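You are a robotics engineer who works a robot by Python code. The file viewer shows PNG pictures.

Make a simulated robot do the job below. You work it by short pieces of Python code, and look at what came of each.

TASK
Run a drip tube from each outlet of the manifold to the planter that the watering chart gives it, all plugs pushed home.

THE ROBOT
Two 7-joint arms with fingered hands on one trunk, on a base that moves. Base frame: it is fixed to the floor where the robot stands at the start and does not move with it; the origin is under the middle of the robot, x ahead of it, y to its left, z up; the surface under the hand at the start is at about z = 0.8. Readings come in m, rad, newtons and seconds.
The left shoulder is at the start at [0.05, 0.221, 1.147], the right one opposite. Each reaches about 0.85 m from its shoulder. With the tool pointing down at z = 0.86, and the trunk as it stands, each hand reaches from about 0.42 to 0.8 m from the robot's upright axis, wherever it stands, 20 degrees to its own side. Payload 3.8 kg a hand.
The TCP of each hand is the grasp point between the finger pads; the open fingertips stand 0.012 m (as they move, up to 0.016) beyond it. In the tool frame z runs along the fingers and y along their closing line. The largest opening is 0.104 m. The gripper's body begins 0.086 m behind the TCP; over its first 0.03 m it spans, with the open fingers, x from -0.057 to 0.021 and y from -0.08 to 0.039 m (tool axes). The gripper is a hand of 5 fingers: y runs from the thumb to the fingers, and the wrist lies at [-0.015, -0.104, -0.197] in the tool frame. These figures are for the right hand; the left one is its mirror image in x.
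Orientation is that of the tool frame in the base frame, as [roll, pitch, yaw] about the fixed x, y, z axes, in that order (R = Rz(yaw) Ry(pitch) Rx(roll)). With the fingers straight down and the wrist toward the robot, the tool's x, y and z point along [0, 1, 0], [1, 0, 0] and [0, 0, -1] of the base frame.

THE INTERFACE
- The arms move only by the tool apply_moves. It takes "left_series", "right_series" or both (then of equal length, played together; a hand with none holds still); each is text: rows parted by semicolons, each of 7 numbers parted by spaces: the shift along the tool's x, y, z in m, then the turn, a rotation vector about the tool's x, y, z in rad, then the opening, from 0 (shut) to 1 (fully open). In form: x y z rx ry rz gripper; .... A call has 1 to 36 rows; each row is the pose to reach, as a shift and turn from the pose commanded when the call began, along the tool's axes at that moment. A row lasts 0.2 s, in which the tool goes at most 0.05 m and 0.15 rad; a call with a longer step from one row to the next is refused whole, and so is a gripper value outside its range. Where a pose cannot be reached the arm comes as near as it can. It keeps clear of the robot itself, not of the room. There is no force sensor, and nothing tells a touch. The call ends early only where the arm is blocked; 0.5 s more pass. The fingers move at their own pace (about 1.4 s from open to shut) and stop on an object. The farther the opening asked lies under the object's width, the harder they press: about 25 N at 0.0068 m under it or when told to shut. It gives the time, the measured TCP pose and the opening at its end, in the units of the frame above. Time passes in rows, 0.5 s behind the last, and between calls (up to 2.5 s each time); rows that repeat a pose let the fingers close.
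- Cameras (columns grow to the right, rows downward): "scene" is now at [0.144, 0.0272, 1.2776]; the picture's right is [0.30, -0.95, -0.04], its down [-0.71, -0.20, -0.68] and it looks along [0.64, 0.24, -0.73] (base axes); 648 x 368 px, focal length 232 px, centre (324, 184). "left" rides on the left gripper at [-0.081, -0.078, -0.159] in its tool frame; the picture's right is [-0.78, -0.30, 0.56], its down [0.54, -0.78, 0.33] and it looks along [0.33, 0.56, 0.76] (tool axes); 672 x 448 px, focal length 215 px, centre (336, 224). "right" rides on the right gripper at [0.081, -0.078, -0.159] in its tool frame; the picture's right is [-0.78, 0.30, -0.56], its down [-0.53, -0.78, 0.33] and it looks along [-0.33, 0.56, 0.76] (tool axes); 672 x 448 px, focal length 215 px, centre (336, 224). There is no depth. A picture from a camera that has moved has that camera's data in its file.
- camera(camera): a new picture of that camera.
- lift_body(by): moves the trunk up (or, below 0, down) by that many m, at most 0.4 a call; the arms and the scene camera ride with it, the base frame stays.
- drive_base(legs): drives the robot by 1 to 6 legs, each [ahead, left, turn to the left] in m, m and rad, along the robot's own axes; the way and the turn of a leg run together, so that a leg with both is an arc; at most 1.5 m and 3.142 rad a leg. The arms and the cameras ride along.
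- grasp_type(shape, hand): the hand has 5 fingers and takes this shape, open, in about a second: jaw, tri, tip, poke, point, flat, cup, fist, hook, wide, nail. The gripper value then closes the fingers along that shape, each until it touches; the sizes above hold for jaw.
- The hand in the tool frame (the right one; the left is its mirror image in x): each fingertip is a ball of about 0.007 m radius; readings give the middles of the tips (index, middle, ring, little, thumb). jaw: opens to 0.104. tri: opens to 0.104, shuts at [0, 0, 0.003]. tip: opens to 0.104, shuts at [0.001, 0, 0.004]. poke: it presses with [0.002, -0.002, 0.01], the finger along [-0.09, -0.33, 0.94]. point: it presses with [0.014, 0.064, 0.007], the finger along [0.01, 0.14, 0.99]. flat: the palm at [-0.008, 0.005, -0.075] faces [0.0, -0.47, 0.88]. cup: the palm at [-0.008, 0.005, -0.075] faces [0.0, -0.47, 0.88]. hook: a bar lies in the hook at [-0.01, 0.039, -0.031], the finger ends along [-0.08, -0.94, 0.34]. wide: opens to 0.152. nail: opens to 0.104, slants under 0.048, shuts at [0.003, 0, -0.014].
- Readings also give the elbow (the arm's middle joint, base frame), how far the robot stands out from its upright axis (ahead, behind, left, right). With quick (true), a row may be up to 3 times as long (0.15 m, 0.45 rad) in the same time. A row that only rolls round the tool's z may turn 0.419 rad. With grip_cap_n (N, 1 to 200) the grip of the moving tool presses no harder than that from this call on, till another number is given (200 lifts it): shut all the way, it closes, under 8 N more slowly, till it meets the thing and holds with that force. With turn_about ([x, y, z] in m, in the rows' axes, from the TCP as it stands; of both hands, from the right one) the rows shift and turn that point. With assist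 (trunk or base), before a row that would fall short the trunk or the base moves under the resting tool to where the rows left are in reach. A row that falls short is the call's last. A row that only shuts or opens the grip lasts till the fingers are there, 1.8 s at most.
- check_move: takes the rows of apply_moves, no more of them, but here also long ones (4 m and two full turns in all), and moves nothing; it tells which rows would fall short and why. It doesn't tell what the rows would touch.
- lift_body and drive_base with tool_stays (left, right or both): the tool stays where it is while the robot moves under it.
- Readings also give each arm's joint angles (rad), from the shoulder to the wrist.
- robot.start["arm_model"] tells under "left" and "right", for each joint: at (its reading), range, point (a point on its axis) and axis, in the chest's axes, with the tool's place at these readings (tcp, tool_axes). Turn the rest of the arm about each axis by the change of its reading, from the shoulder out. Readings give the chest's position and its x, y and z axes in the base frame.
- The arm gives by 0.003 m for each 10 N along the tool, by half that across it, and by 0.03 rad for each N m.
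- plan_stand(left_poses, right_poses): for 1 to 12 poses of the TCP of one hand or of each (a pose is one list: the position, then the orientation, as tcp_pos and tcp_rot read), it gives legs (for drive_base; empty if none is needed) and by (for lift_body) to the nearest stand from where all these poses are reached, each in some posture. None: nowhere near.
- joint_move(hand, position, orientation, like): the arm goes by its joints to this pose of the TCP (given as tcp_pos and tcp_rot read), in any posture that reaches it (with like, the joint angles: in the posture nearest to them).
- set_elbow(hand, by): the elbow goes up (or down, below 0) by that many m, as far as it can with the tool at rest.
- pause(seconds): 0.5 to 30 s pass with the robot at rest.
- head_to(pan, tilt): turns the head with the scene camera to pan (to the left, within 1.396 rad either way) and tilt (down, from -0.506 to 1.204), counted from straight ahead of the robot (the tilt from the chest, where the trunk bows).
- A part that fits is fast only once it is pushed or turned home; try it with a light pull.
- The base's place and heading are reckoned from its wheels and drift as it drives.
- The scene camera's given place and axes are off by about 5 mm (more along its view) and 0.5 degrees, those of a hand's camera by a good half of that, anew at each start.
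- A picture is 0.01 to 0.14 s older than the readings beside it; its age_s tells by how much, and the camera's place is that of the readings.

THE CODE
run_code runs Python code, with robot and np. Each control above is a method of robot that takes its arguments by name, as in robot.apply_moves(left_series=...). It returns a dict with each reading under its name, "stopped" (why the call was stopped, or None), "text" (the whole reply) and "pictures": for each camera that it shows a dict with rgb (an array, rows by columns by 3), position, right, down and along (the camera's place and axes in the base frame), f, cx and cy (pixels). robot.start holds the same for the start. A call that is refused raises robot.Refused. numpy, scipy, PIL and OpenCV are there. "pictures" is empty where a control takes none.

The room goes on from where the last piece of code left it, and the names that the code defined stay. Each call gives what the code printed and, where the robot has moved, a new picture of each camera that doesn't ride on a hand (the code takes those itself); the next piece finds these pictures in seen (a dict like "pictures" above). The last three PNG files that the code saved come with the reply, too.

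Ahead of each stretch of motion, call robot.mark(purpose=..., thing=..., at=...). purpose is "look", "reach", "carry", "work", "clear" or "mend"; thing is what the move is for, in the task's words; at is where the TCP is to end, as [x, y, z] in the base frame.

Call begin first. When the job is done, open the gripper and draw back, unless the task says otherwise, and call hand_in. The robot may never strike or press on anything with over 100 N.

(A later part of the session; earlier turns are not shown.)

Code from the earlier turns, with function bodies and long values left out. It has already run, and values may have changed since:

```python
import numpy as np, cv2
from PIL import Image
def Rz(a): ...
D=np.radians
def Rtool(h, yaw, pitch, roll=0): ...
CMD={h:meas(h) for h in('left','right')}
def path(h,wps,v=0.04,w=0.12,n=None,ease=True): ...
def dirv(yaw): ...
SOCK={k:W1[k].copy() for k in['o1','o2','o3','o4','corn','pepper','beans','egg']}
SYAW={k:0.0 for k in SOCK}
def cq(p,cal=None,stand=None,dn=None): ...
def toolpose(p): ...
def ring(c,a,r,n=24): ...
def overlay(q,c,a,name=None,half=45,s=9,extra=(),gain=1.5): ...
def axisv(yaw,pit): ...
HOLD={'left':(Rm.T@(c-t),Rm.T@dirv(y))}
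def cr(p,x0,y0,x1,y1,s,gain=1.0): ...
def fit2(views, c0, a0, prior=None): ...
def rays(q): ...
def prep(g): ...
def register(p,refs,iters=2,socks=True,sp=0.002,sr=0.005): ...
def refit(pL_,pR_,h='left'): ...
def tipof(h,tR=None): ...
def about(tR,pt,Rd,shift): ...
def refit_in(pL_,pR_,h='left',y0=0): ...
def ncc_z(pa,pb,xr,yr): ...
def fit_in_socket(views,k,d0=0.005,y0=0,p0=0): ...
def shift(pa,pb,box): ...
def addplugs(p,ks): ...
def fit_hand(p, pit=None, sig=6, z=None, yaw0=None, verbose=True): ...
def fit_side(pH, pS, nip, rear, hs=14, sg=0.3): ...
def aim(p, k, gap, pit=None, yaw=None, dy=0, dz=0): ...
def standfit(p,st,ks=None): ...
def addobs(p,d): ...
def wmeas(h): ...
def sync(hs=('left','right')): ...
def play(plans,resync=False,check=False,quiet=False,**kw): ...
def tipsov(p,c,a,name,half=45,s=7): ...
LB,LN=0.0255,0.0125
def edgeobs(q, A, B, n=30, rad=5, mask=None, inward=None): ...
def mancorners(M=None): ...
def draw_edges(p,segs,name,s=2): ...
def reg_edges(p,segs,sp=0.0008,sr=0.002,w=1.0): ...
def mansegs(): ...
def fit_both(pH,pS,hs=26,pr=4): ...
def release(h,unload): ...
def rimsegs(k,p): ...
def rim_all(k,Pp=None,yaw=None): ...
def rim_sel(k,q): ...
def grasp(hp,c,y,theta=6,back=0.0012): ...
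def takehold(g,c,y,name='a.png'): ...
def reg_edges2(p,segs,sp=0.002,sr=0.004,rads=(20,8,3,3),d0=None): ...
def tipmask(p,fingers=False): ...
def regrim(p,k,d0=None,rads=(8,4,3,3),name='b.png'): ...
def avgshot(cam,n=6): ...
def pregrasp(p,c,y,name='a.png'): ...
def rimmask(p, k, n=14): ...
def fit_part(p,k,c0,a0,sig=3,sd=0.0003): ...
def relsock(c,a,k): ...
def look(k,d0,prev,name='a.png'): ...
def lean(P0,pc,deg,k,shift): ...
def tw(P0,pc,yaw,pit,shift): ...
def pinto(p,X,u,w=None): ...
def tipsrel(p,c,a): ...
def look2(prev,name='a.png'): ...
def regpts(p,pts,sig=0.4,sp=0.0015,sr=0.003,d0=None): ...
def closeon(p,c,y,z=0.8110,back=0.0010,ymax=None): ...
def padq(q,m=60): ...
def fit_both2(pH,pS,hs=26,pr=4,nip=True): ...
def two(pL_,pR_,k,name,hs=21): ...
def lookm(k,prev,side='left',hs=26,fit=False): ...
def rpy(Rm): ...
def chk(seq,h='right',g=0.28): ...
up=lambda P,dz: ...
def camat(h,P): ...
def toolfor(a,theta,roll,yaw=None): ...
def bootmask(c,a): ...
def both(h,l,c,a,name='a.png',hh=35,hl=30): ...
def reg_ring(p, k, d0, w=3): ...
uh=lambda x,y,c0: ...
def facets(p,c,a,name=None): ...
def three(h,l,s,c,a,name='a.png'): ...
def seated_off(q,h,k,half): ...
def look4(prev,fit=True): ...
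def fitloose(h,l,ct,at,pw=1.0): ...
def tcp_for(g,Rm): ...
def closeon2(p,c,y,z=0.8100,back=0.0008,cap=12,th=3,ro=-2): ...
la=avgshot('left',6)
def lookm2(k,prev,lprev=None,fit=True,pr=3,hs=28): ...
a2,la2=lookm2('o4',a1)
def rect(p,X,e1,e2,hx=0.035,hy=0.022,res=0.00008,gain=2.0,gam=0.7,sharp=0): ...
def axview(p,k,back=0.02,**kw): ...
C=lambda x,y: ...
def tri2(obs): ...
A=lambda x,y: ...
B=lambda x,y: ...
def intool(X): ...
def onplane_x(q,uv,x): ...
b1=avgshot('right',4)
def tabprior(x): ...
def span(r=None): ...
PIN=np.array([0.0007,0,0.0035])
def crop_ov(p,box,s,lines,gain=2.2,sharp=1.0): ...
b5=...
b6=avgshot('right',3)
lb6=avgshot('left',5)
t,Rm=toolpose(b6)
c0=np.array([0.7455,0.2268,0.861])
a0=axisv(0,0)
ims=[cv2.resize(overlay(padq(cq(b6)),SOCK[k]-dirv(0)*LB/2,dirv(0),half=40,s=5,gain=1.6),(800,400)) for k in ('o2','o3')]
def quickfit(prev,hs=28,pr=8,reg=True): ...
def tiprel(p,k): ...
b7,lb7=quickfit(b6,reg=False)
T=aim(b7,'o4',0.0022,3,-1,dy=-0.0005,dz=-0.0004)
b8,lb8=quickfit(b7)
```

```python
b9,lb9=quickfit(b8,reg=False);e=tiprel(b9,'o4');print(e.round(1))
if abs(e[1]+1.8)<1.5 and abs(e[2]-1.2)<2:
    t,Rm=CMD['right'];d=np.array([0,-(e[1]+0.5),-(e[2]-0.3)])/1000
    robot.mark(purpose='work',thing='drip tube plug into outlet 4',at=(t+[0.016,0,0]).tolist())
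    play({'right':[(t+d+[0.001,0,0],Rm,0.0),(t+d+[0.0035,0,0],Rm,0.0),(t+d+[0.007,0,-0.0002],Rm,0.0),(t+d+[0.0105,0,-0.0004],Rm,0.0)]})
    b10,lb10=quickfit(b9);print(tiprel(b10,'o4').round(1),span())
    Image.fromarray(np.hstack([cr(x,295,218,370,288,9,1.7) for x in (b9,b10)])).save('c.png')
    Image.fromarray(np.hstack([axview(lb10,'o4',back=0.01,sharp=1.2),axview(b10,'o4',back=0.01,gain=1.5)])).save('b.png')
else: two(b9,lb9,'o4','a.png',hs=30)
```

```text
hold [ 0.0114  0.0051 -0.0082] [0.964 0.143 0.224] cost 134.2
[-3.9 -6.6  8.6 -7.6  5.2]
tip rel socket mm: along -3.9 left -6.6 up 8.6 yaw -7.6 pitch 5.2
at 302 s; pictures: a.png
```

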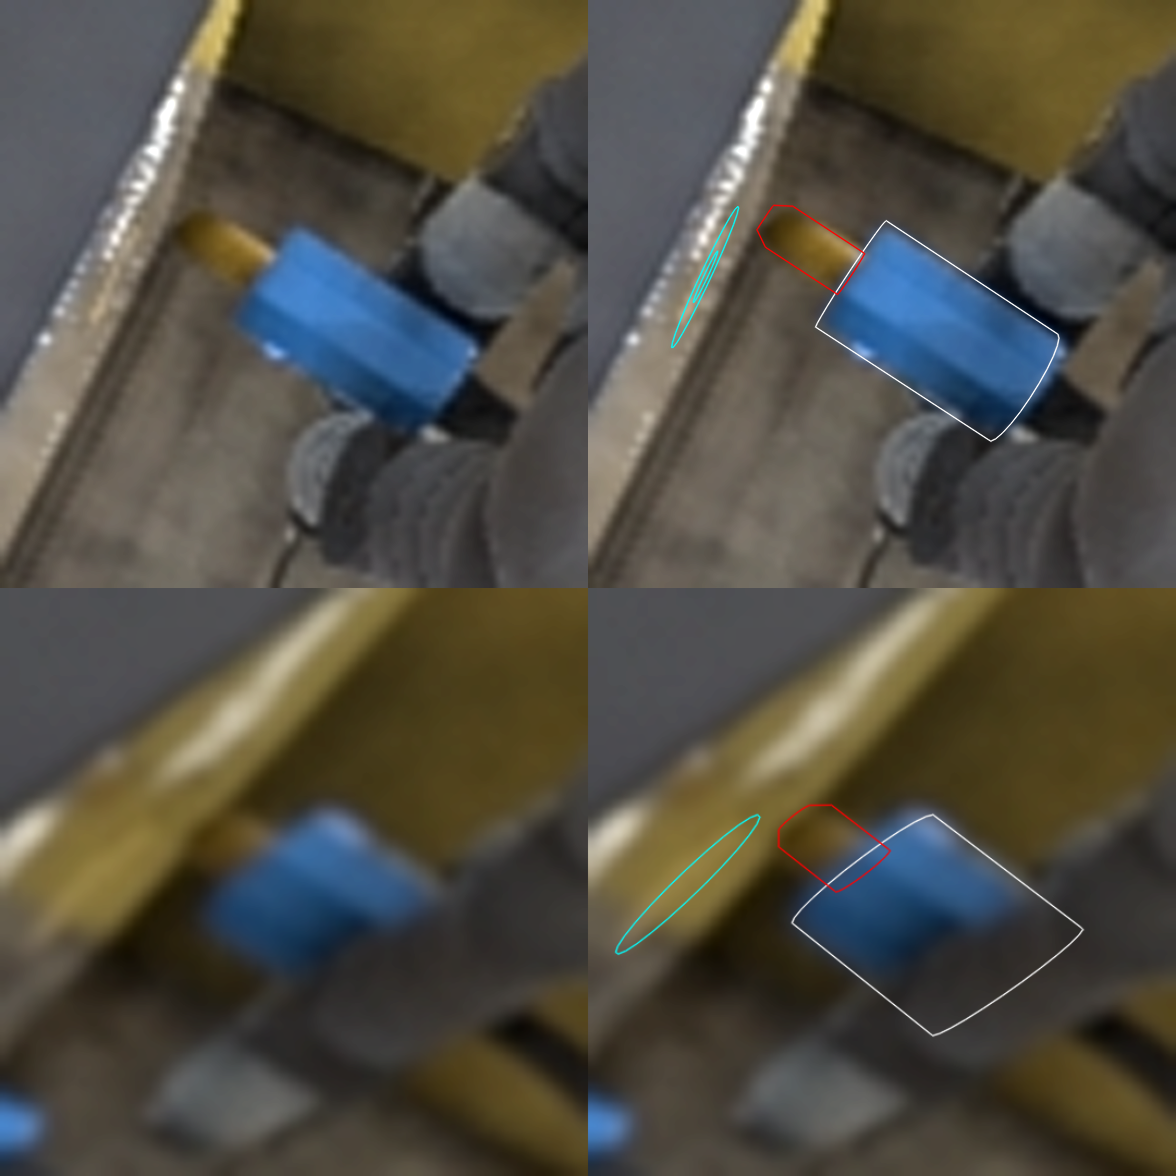

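```python
b10,lb10=quickfit(b9,reg=True);e=tiprel(b10,'o4');print(e.round(1))
two(b10,lb10,'o4','a.png',hs=34);Image.fromarray(np.hstack([cr(x,295,208,380,288,8,1.7) for x in (b9,b10)])).save('c.png')
Image.fromarray(np.hstack([axview(lb10,'o4',back=0.02,sharp=1.2),axview(b10,'o4',back=0.02,gain=1.5)])).save('b.png')
```

```text
4 edges 139 med 0.23 dn [-0.3  0.1  0.4  2.3 -0.3 -0.5]
3 edges 137 med 0.22 dn [-0.3  0.2  0.3  2.4 -0.3 -0.4]
hold [ 0.0114  0.0051 -0.0082] [0.964 0.143 0.224] cost 136.3
[-3.9 -6.6  8.5 -7.6  5.2]
tip rel socket mm: along -3.9 left -6.6 up 8.5 yaw -7.6 pitch 5.2
left perp [-0.    -0.587  0.809]
right perp [-0.    -0.92   0.393]
at 302 s; pictures: a.png, c.png, b.png
```

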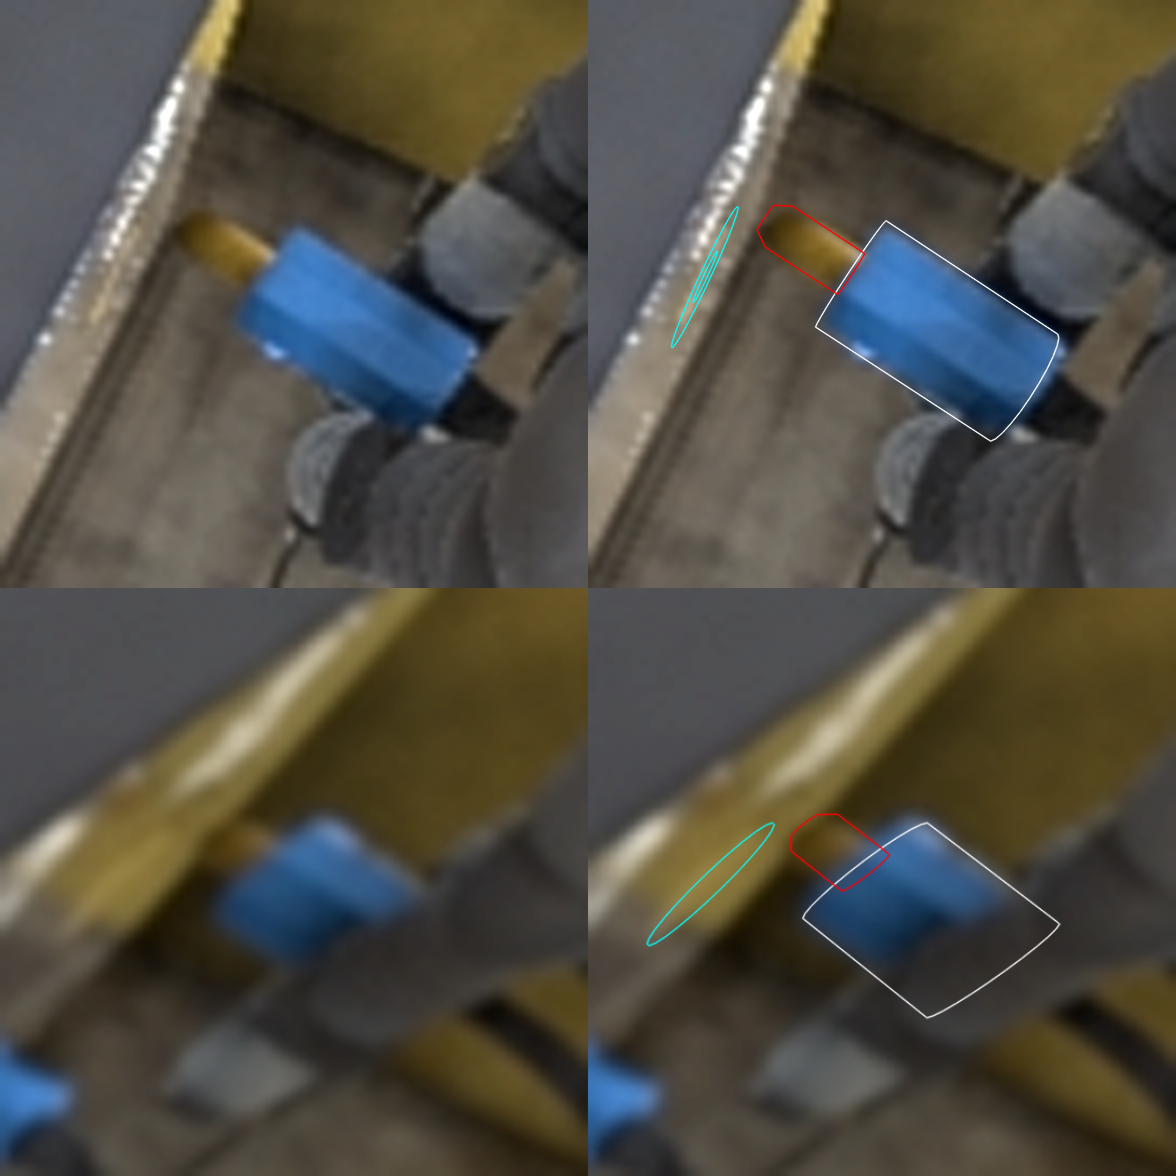

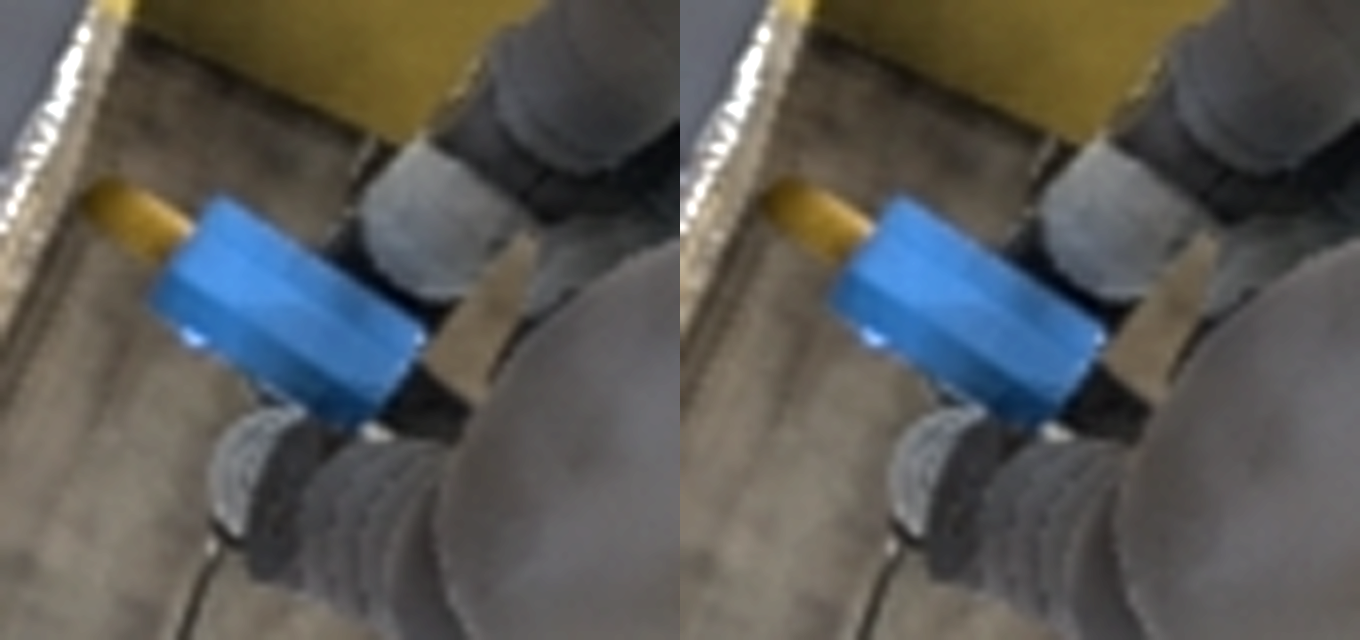

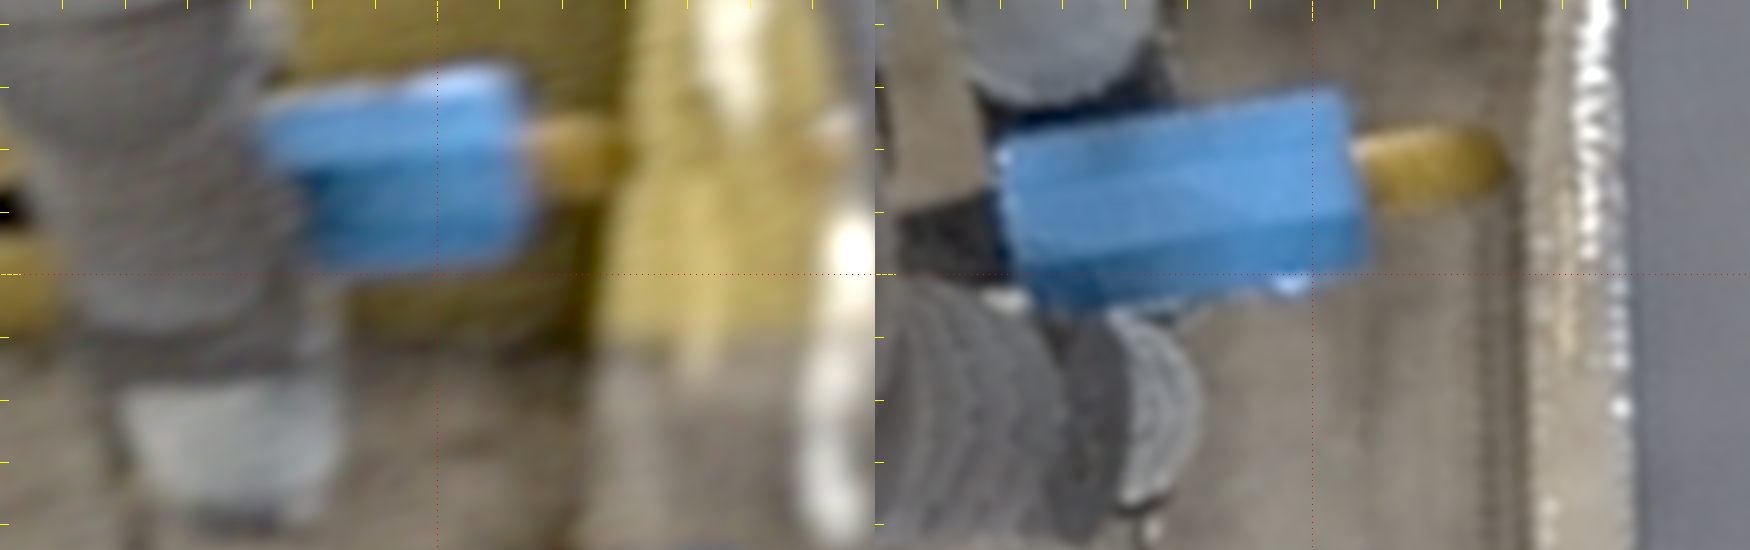

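```python
import time
t,Rm=toolpose(b10);CMD['right']=(t,Rm);tip=tipof('right',(t,Rm))
T=about((t,Rm),tip,Rz(D(4)),np.array([0.0025,0.0058,-0.0088]));print(T[0]-t)
play({'right':[(t+(T[0]-t)*[0.1,0.4,0.4],T[1],0.0),(t+(T[0]-t)*[0.5,0.85,0.85],T[1],0.0),(T[0],T[1],0.0)]})
time.sleep(4)
b11,lb11=quickfit(b10);print(tiprel(b11,'o4').round(1),span())
two(b11,lb11,'o4','a.png',hs=34);Image.fromarray(np.hstack([cr(x,295,208,380,288,8,1.7) for x in (b10,b11)])).save('c.png')
Image.fromarray(np.hstack([axview(lb11,'o4',back=0.01,sharp=1.2),axview(b11,'o4',back=0.01,gain=1.5)])).save('b.png')
```

```text
[ 0.00196426  0.00346503 -0.0088    ]
right 3 rows; err mm [-1.3 -0.5  0.3] deg [ 0.03  0.27 -0.05]
right t 303.4 stopped None pos [0.7447 0.2371 0.8418] gap 0.0036 elbow [0.4414, 0.127, 1.1727] q [1.869, 0.426, -2.162, 1.367, -1.934, 1.386, -0.485]
   tips [[0.0013, 0.0061, 0.0028], [-0.0081, -0.0024, -0.054], [-0.0247, -0.0057, -0.0614], [-0.0357, -0.0072, -0.0661], [-0.0003, -0.0065, 0.0012]] chest [0.1245, 0.4422, 1.1515] base [0.1126, 0.4406, 0.006]
4 edges 137 med 0.19 dn [ 0.6 -0.1  1.   1.1 -0.2 -0.4]
3 edges 142 med 0.18 dn [ 0.6  0.   0.8  1.  -0.  -0.2]
hold [ 0.0121  0.0044 -0.0093] [0.952 0.162 0.259] cost 186.5
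[-1.2  0.3  1.1 -4.5  2.9] 0.0126
tip rel socket mm: along -1.2 left 0.3 up 1.1 yaw -4.5 pitch 2.9
left perp [-0.    -0.587  0.809]
right perp [-0.    -0.9    0.435]
at 303 s; pictures: scene, a.png, c.png, b.png
```

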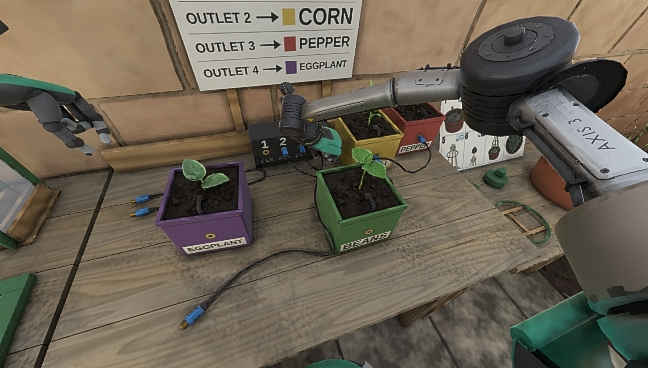

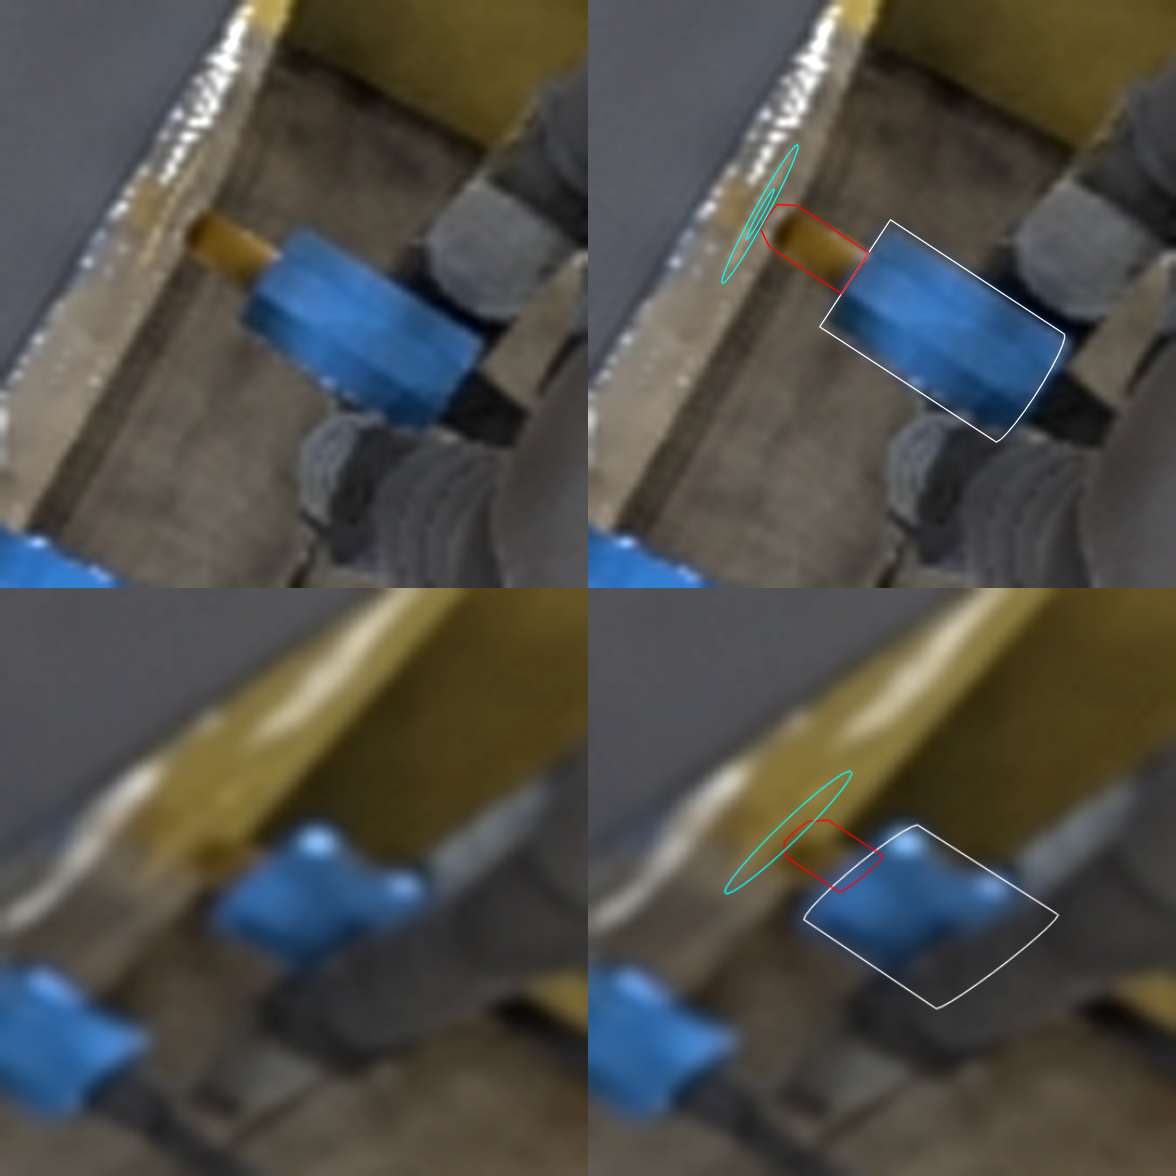

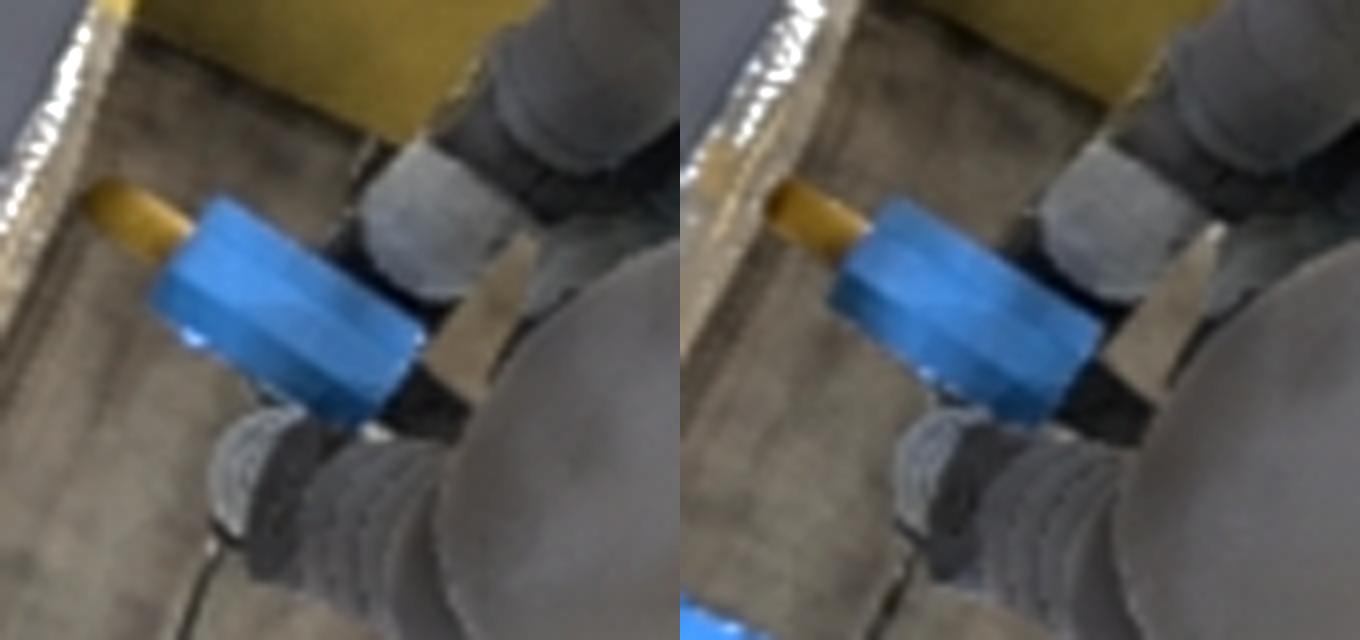

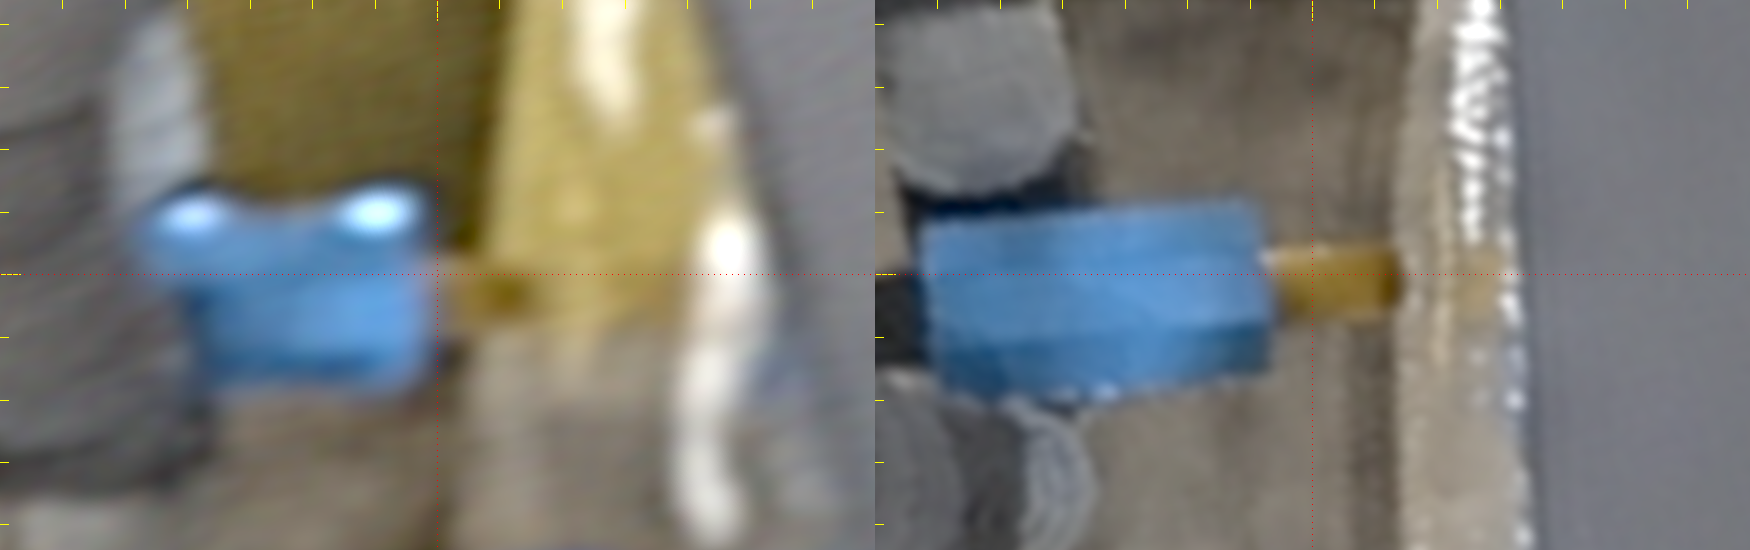

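```python
t,Rm=CMD['right'];tip=tipof('right',toolpose(b11))
robot.mark(purpose='work',thing='drip tube plug into outlet 4',at=(t+[0.014,0,0]).tolist())
pl=[]
for dx,yw in ((0.0015,1),(0.004,2),(0.0065,2.5),(0.009,2.5)):
    T=about((t,Rm),tip,Rz(D(yw)),np.array([dx,-0.0004,0.0001]));pl.append((T[0],T[1],0.0))
play({'right':pl})
time.sleep(3)
b12,lb12=quickfit(b11,pr=3);print(tiprel(b12,'o4').round(1),span())
Image.fromarray(np.hstack([cr(x,295,208,380,288,8,1.7) for x in (b11,b12)])).save('c.png')
Image.fromarray(np.hstack([axview(lb12,'o4',back=0.01,sharp=1.2),axview(b12,'o4',back=0.01,gain=1.5)])).save('b.png')
```

```text
right 4 rows; err mm [-2.  -0.8  1.6] deg [0.13 0.23 0.12]
right t 304.5 stopped None pos [0.7528 0.2349 0.8432] gap 0.0036 elbow [0.4399, 0.126, 1.1709] q [1.869, 0.431, -2.164, 1.351, -1.946, 1.353, -0.536]
   tips [[0.0013, 0.0061, 0.0028], [-0.0081, -0.0024, -0.054], [-0.0247, -0.0057, -0.0614], [-0.0357, -0.0072, -0.0661], [-0.0003, -0.0065, 0.0012]] chest [0.1244, 0.4422, 1.1515] base [0.1126, 0.4406, 0.006]
4 edges 129 med 0.17 dn [ 0.7  1.2  0.3  3.6 -0.2 -0.4]
3 edges 135 med 0.17 dn [ 0.7  1.1  0.3  2.9 -0.1 -0.4]
hold [ 0.0085  0.006  -0.0122] [0.933 0.306 0.191] cost 215.5
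[  2.2  -6.6   4.2 -10.7   5.9] 0.0126
left perp [-0.    -0.587  0.809]
right perp [-0.    -0.904  0.428]
at 305 s; pictures: scene, c.png, b.png
```

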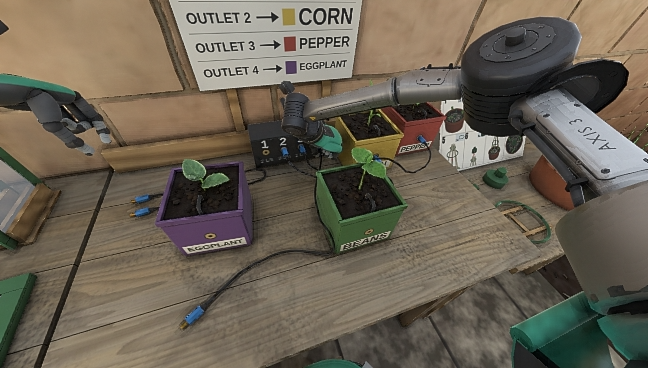

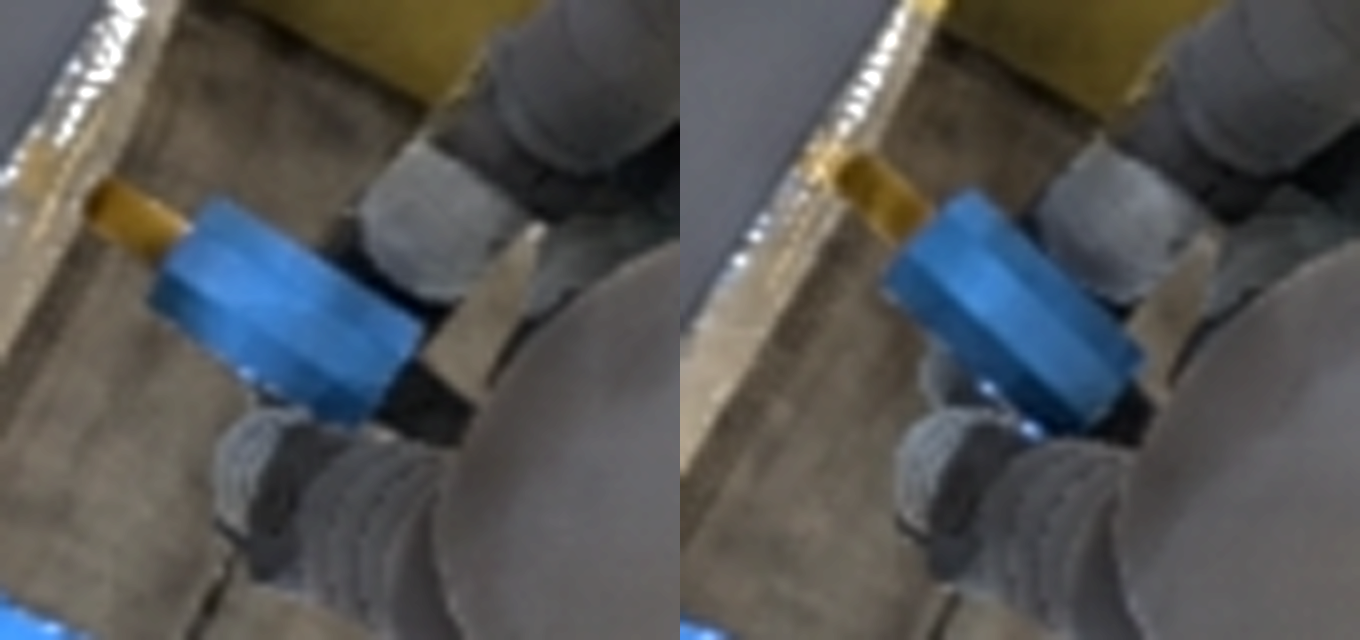

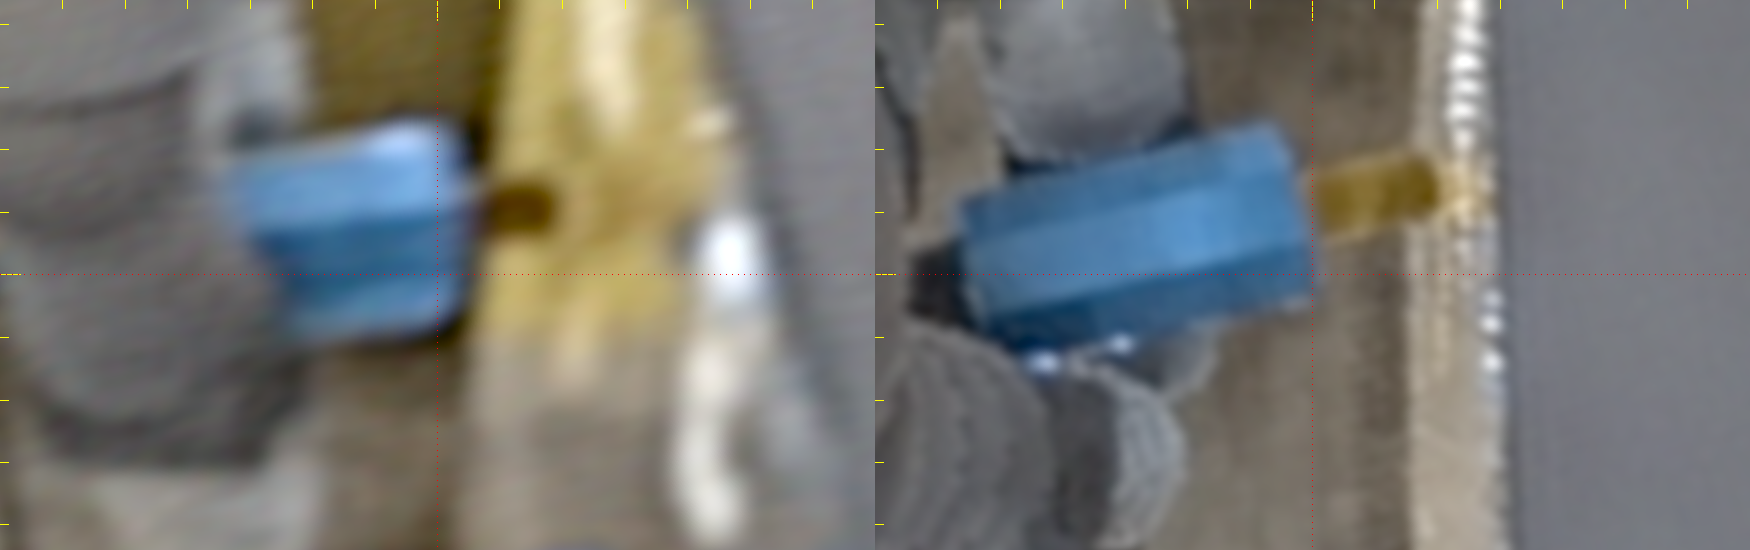

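```python
CMD['right']=toolpose(b12);t,Rm=CMD['right']
Rg=Rtool('right',-20,11,1);pin=np.array([0.7365,0.2300,0.8105]);tg=pin-Rg@PIN
robot.mark(purpose='mend',thing='drip tube plug before outlet 4',at=tg.tolist())
pl=path('right',[(t+[-0.008,-0.001,-0.006],Rm),(tg,Rg)],v=0.012,w=0.1)
up=tg+[0,0,0.006]
play({'right':pl+[(tg,Rg,0.1),(tg+[0,0,0.002],Rg,0.2),(tg+[0,0,0.004],Rg,0.22),(up,Rg,0.22)]},check=True)
time.sleep(3)
c1=avgshot('right',2);c1=avgshot('right',4);reg_edges2(c1,mansegs(),rads=(8,4,3),d0=b1['dn'].copy(),sp=0.0010,sr=0.0012);lc1=avgshot('left',12);lc1['dn']=la['dn'].copy()
print(toolpose(c1)[0],up)
Image.fromarray(np.vstack([crop_ov(c1,(295,225,375,285),14,[],gain=1.5)])).save('b.png');Image.fromarray(crop_ov(lc1,(550,80,640,135),14,[])).save('a.png')
```

```text
right 12 rows; err mm [-0.5 -0.5 -0.1] deg [-0.04  0.07  0.17]
right t 307.6 stopped None pos [0.7377 0.2351 0.8197] gap 0.0227 elbow [0.4602, 0.1914, 1.1318] q [1.707, 0.199, -2.086, 0.88, -1.705, 1.635, -0.456]
   tips [[0.0003, 0.0181, 0.0039], [-0.0089, -0.003, -0.0467], [-0.0246, -0.006, -0.0548], [-0.0365, -0.0071, -0.0601], [0.0008, -0.0191, 0.0028]] chest [0.1245, 0.4422, 1.1515] base [0.1126, 0.4406, 0.006]
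8 edges 103 med 0.13 dn [ 1.7  0.1  0.1 -0.2 -0.5 -0.4]
4 edges 105 med 0.14 dn [ 1.7  0.2  0.  -0.2 -0.5 -0.3]
3 edges 106 med 0.14 dn [ 1.7  0.2  0.  -0.2 -0.5 -0.3]
[0.7351678  0.22933358 0.82071705] [0.73520703 0.23040927 0.81980163]
at 308 s; pictures: scene, b.png, a.png
```

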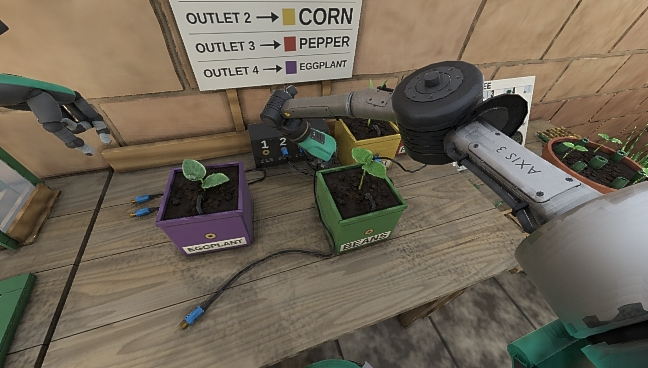

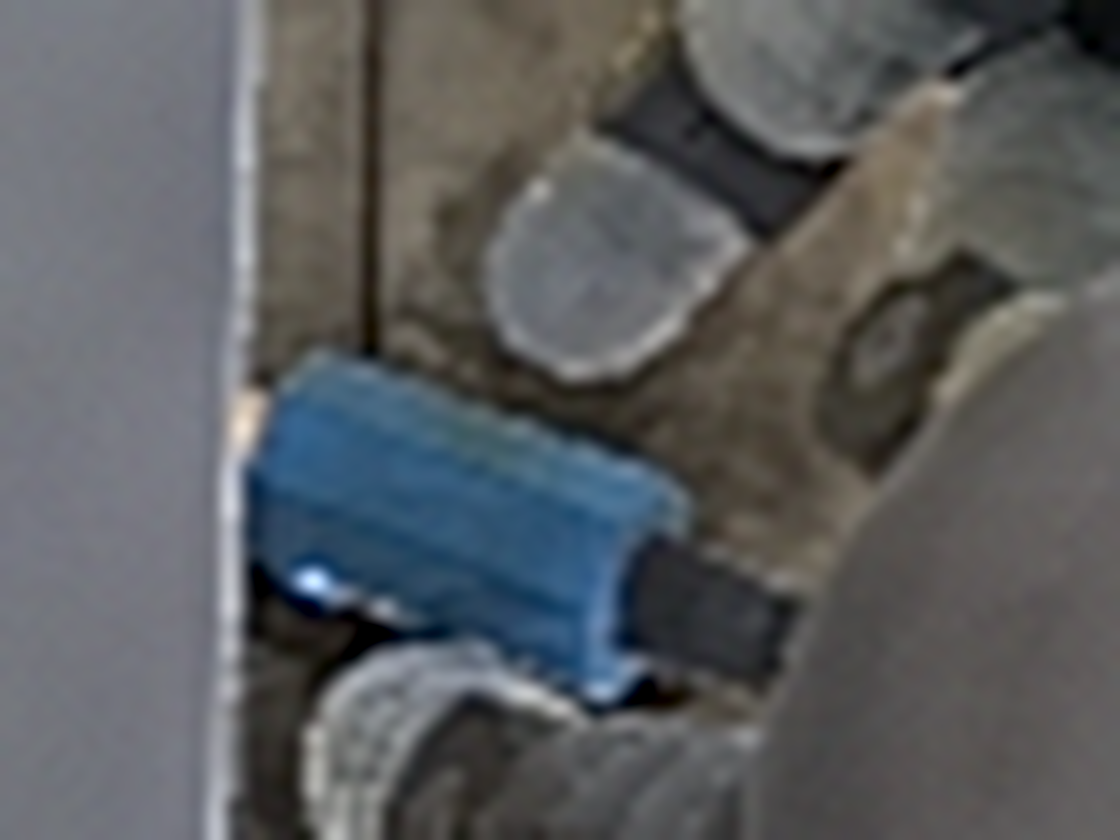

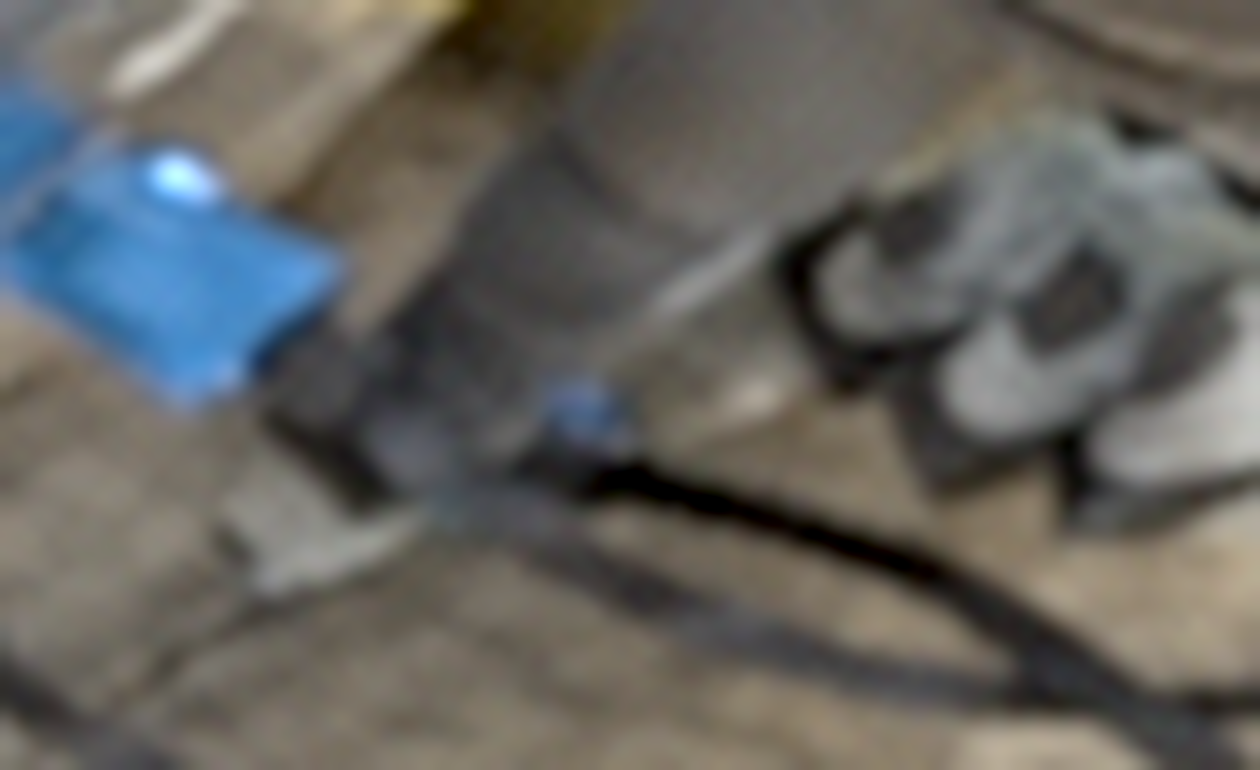

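```python
q1=cq(c1);t,Rm=toolpose(c1);tp=np.array(c1['st']['right_fingertips']);mid=t+Rm@((tp[0]+tp[4])/2);print('pinch mid',mid)
ls=[]
for pit,col in ((-22,(255,0,0)),(-28,(0,255,0)),(-34,(255,255,0)),(None,(0,255,255))):
    f=lambda x:np.r_[tabprior(x),[] if pit is None else [(x[4]-pit)/0.1]]
    c_,a_,cost=fit2([(q1,'right',tipmask(c1),30,False)],np.array([0.741,0.227,0.815]),axisv(-25,pit or -28),prior=f)
    n=np.cross(Rm[:,1],a_);n/=np.linalg.norm(n);n*=np.sign(n[2])
    print(pit,c_.round(4),np.degrees(np.arctan2(a_[1],a_[0])).round(1),np.degrees(np.arcsin(a_[2])).round(1),round(cost,1),'tool',(Rm.T@(c_-t)).round(4),'pinch above axis',((mid-c_)@n*1000).round(1),'along',((mid-c_)@a_*1000).round(1))
    if pit:ls+=[([c_-a_*(LB/2+0.02),c_+a_*(LB/2+LN)],col),(ring(c_-a_*LB/2,a_,0.0075),col),(ring(c_+a_*LB/2,a_,0.0075),col)]
v=cq(lc1)['position']-mid;v/=np.linalg.norm(v);v2=q1['position']-mid;v2/=np.linalg.norm(v2)
Image.fromarray(crop_ov(lc1,(560,92,620,125),22,ls+[(ring(t+Rm@tp[i],v,0.007),(255,0,255)) for i in (0,4)])).save('a.png')
Image.fromarray(crop_ov(c1,(300,228,365,290),16,ls+[(ring(t+Rm@tp[i],v2,0.007),(255,0,255)) for i in (0,4)],gain=1.5)).save('b.png')
```

```text
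pinch mid [0.73646096 0.22944368 0.81754047]
-22 [0.7372 0.2292 0.8125] -21.6 -22.0 72.9 tool [ 0.0003 -0.0005  0.0085] pinch above axis 4.4 along -2.6
-28 [0.738  0.2301 0.8148] -24.8 -28.0 73.6 tool [ 0.0013 -0.0016  0.0062] pinch above axis 1.8 along -2.3
-34 [0.7389 0.2309 0.8171] -29.2 -34.0 78.5 tool [ 0.0022 -0.0027  0.0041] pinch above axis -0.6 along -1.4
None [0.7374 0.2294 0.8131] -22.3 -23.5 72.7 tool [ 0.0005 -0.0008  0.0079] pinch above axis 3.8 along -2.6
at 308 s; pictures: a.png, b.png
```

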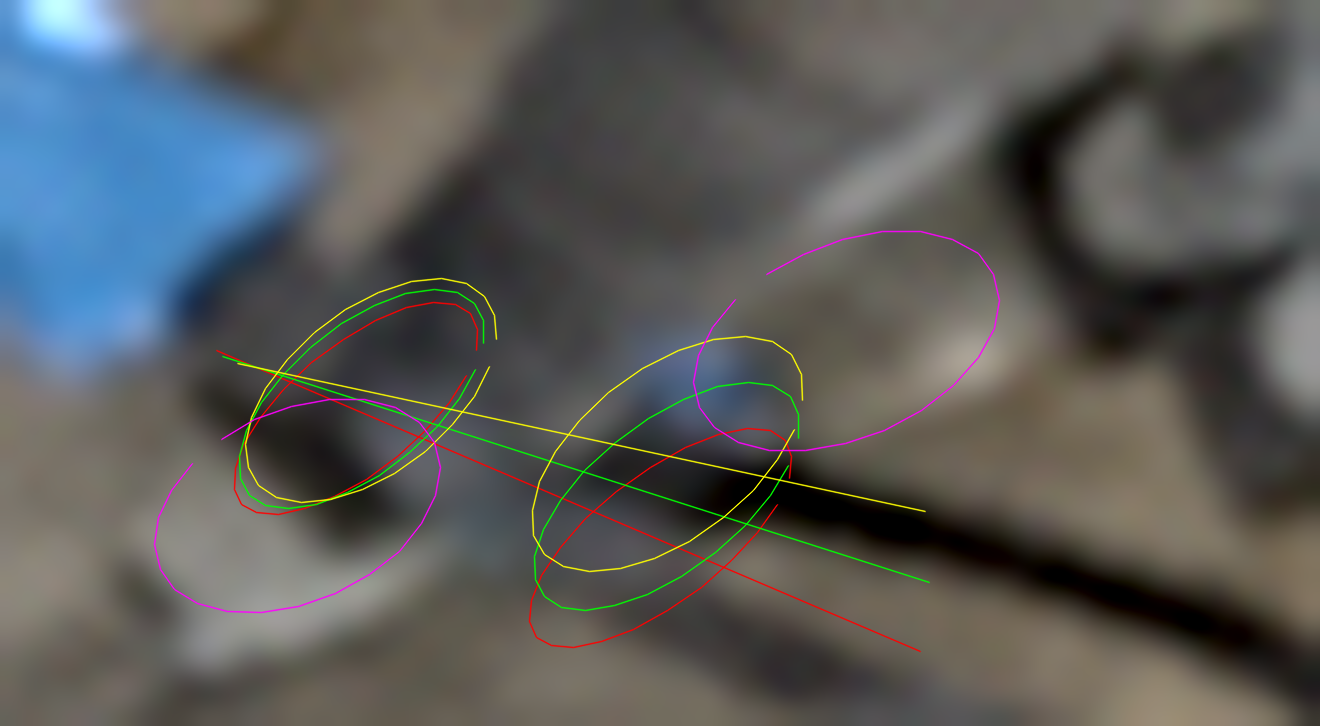

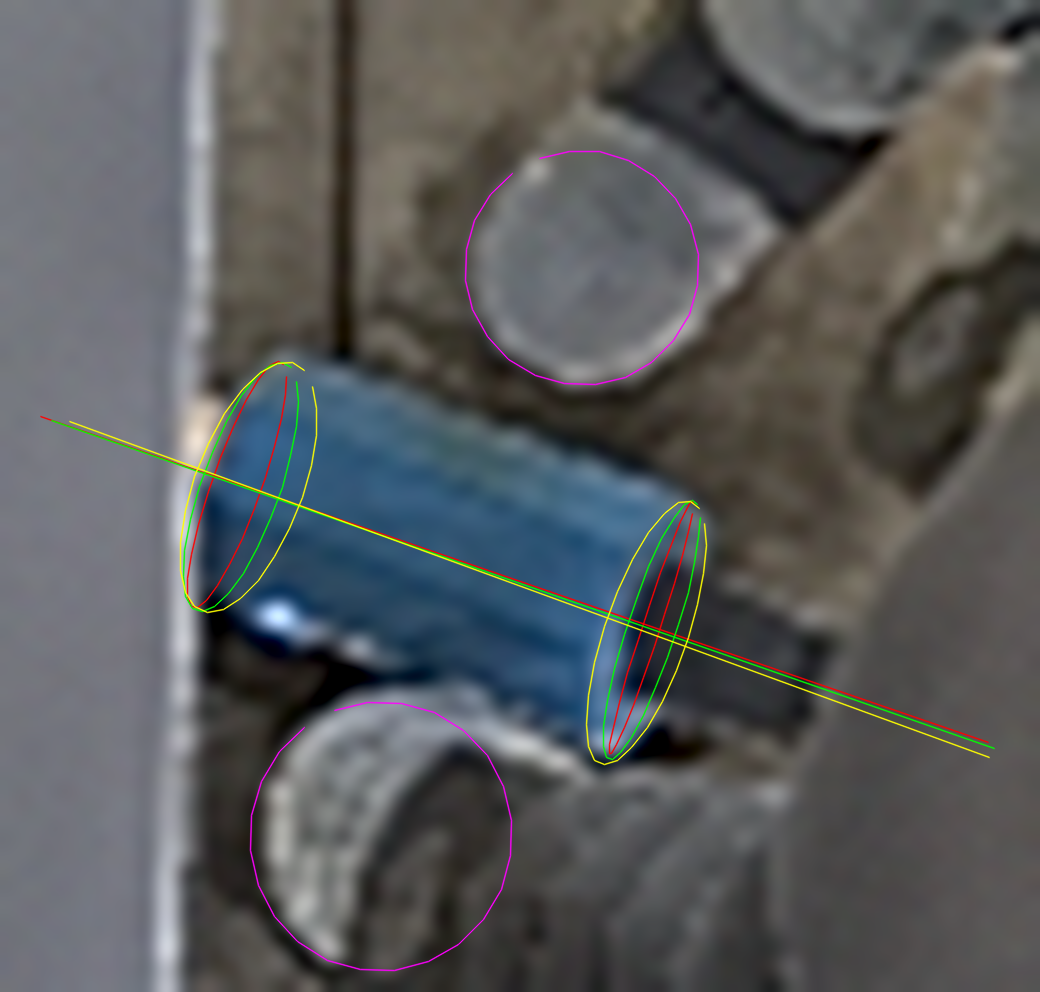

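```python
cG=np.array([0.7387,0.2308,0.8167]);aG=axisv(-28.5,-33);CMD['right']=toolpose(c1)
PIN=np.array([0.0007,-0.0004,0.004]);Rg=Rtool('right',-25,11,0);tg=cG-aG*0.0025-Rg@PIN;print((tg-CMD['right'][0])*1000)
play({'right':[(tg,Rg,0.17)]})
time.sleep(3)
c2=avgshot('right',2);c2=avgshot('right',4);reg_edges2(c2,mansegs(),rads=(4,3),d0=c1['dn'].copy(),sp=0.0010,sr=0.0012);lc2=avgshot('left',12);lc2['dn']=la['dn'].copy()
def cands(p,l,c0,pits=(-28,-33,-38)):
    q1=cq(p);t,Rm=toolpose(p);tp=np.array(p['st']['right_fingertips']);mid=t+Rm@PIN;print('tcp',t.round(4),'pinch',mid.round(4));ls=[]
    for pit,col in zip(pits,((255,0,0),(0,255,0),(255,255,0))):
        f=lambda x:np.r_[tabprior(x),(x[4]-pit)/0.1]
        c_,a_,cost=fit2([(q1,'right',tipmask(p),30,False)],c0,axisv(-28,pit),prior=f)
        n=np.cross(Rm[:,1],a_);n/=np.linalg.norm(n);n*=np.sign(n[2])
        print(pit,c_.round(4),np.degrees(np.arctan2(a_[1],a_[0])).round(1),round(cost,1),'tool',(Rm.T@(c_-t)).round(4),'pinch above axis',((mid-c_)@n*1000).round(1),'along',((mid-c_)@a_*1000).round(1))
        ls+=[([c_-a_*(LB/2+0.02),c_+a_*(LB/2+LN)],col),(ring(c_-a_*LB/2,a_,0.0075),col),(ring(c_+a_*LB/2,a_,0.0075),col)]
    v=cq(l)['position']-mid;v/=np.linalg.norm(v);v2=q1['position']-mid;v2/=np.linalg.norm(v2)
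    Image.fromarray(crop_ov(l,(560,92,620,125),22,ls+[(ring(t+Rm@tp[i],v,0.007),(255,0,255)) for i in (0,4)])).save('a.png')
    Image.fromarray(crop_ov(p,(300,228,365,290),16,ls+[(ring(t+Rm@tp[i],v2,0.007),(255,0,255)) for i in (0,4)],gain=1.5)).save('b.png')
cands(c2,lc2,cG)
```

```text
[0.20606993 2.71729742 1.13749286]
right 1 rows; err mm [-0.1  0.2 -1.2] deg [ 0.11  0.01 -0.15]
right t 308.3 stopped None pos [0.7383 0.2374 0.8207] gap 0.0201 elbow [0.4585, 0.2147, 1.1214] q [1.672, 0.129, -2.075, 0.74, -1.677, 1.686, -0.445]
   tips [[0.0014, 0.0137, 0.0033], [-0.0078, -0.0025, -0.0485], [-0.0251, -0.007, -0.0566], [-0.0357, -0.0084, -0.0634], [0.0005, -0.0151, 0.002]] chest [0.1247, 0.4426, 1.1515] base [0.1126, 0.4407, 0.006]
4 edges 73 med 0.16 dn [ 0.8 -1.2 -0.1  0.  -0.3 -0.5]
3 edges 108 med 0.16 dn [ 0.8 -1.2  0.  -0.1 -0.5 -0.1]
tcp [0.7361 0.2326 0.8216] pinch [0.7376 0.2323 0.8178]
-28 [0.7371 0.23   0.8148] -22.5 105.6 tool [0.0007 0.0019 0.007 ] pinch above axis 2.3 along -1.8
-33 [0.7384 0.2306 0.8167] -26.8 107.9 tool [0.0019 0.0008 0.0053] pinch above axis 0.1 along -1.8
-38 [0.7396 0.2311 0.8185] -31.3 112.7 tool [ 0.0031 -0.0001  0.0037] pinch above axis -2.0 along -1.4
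at 308 s; pictures: scene, a.png, b.png
```

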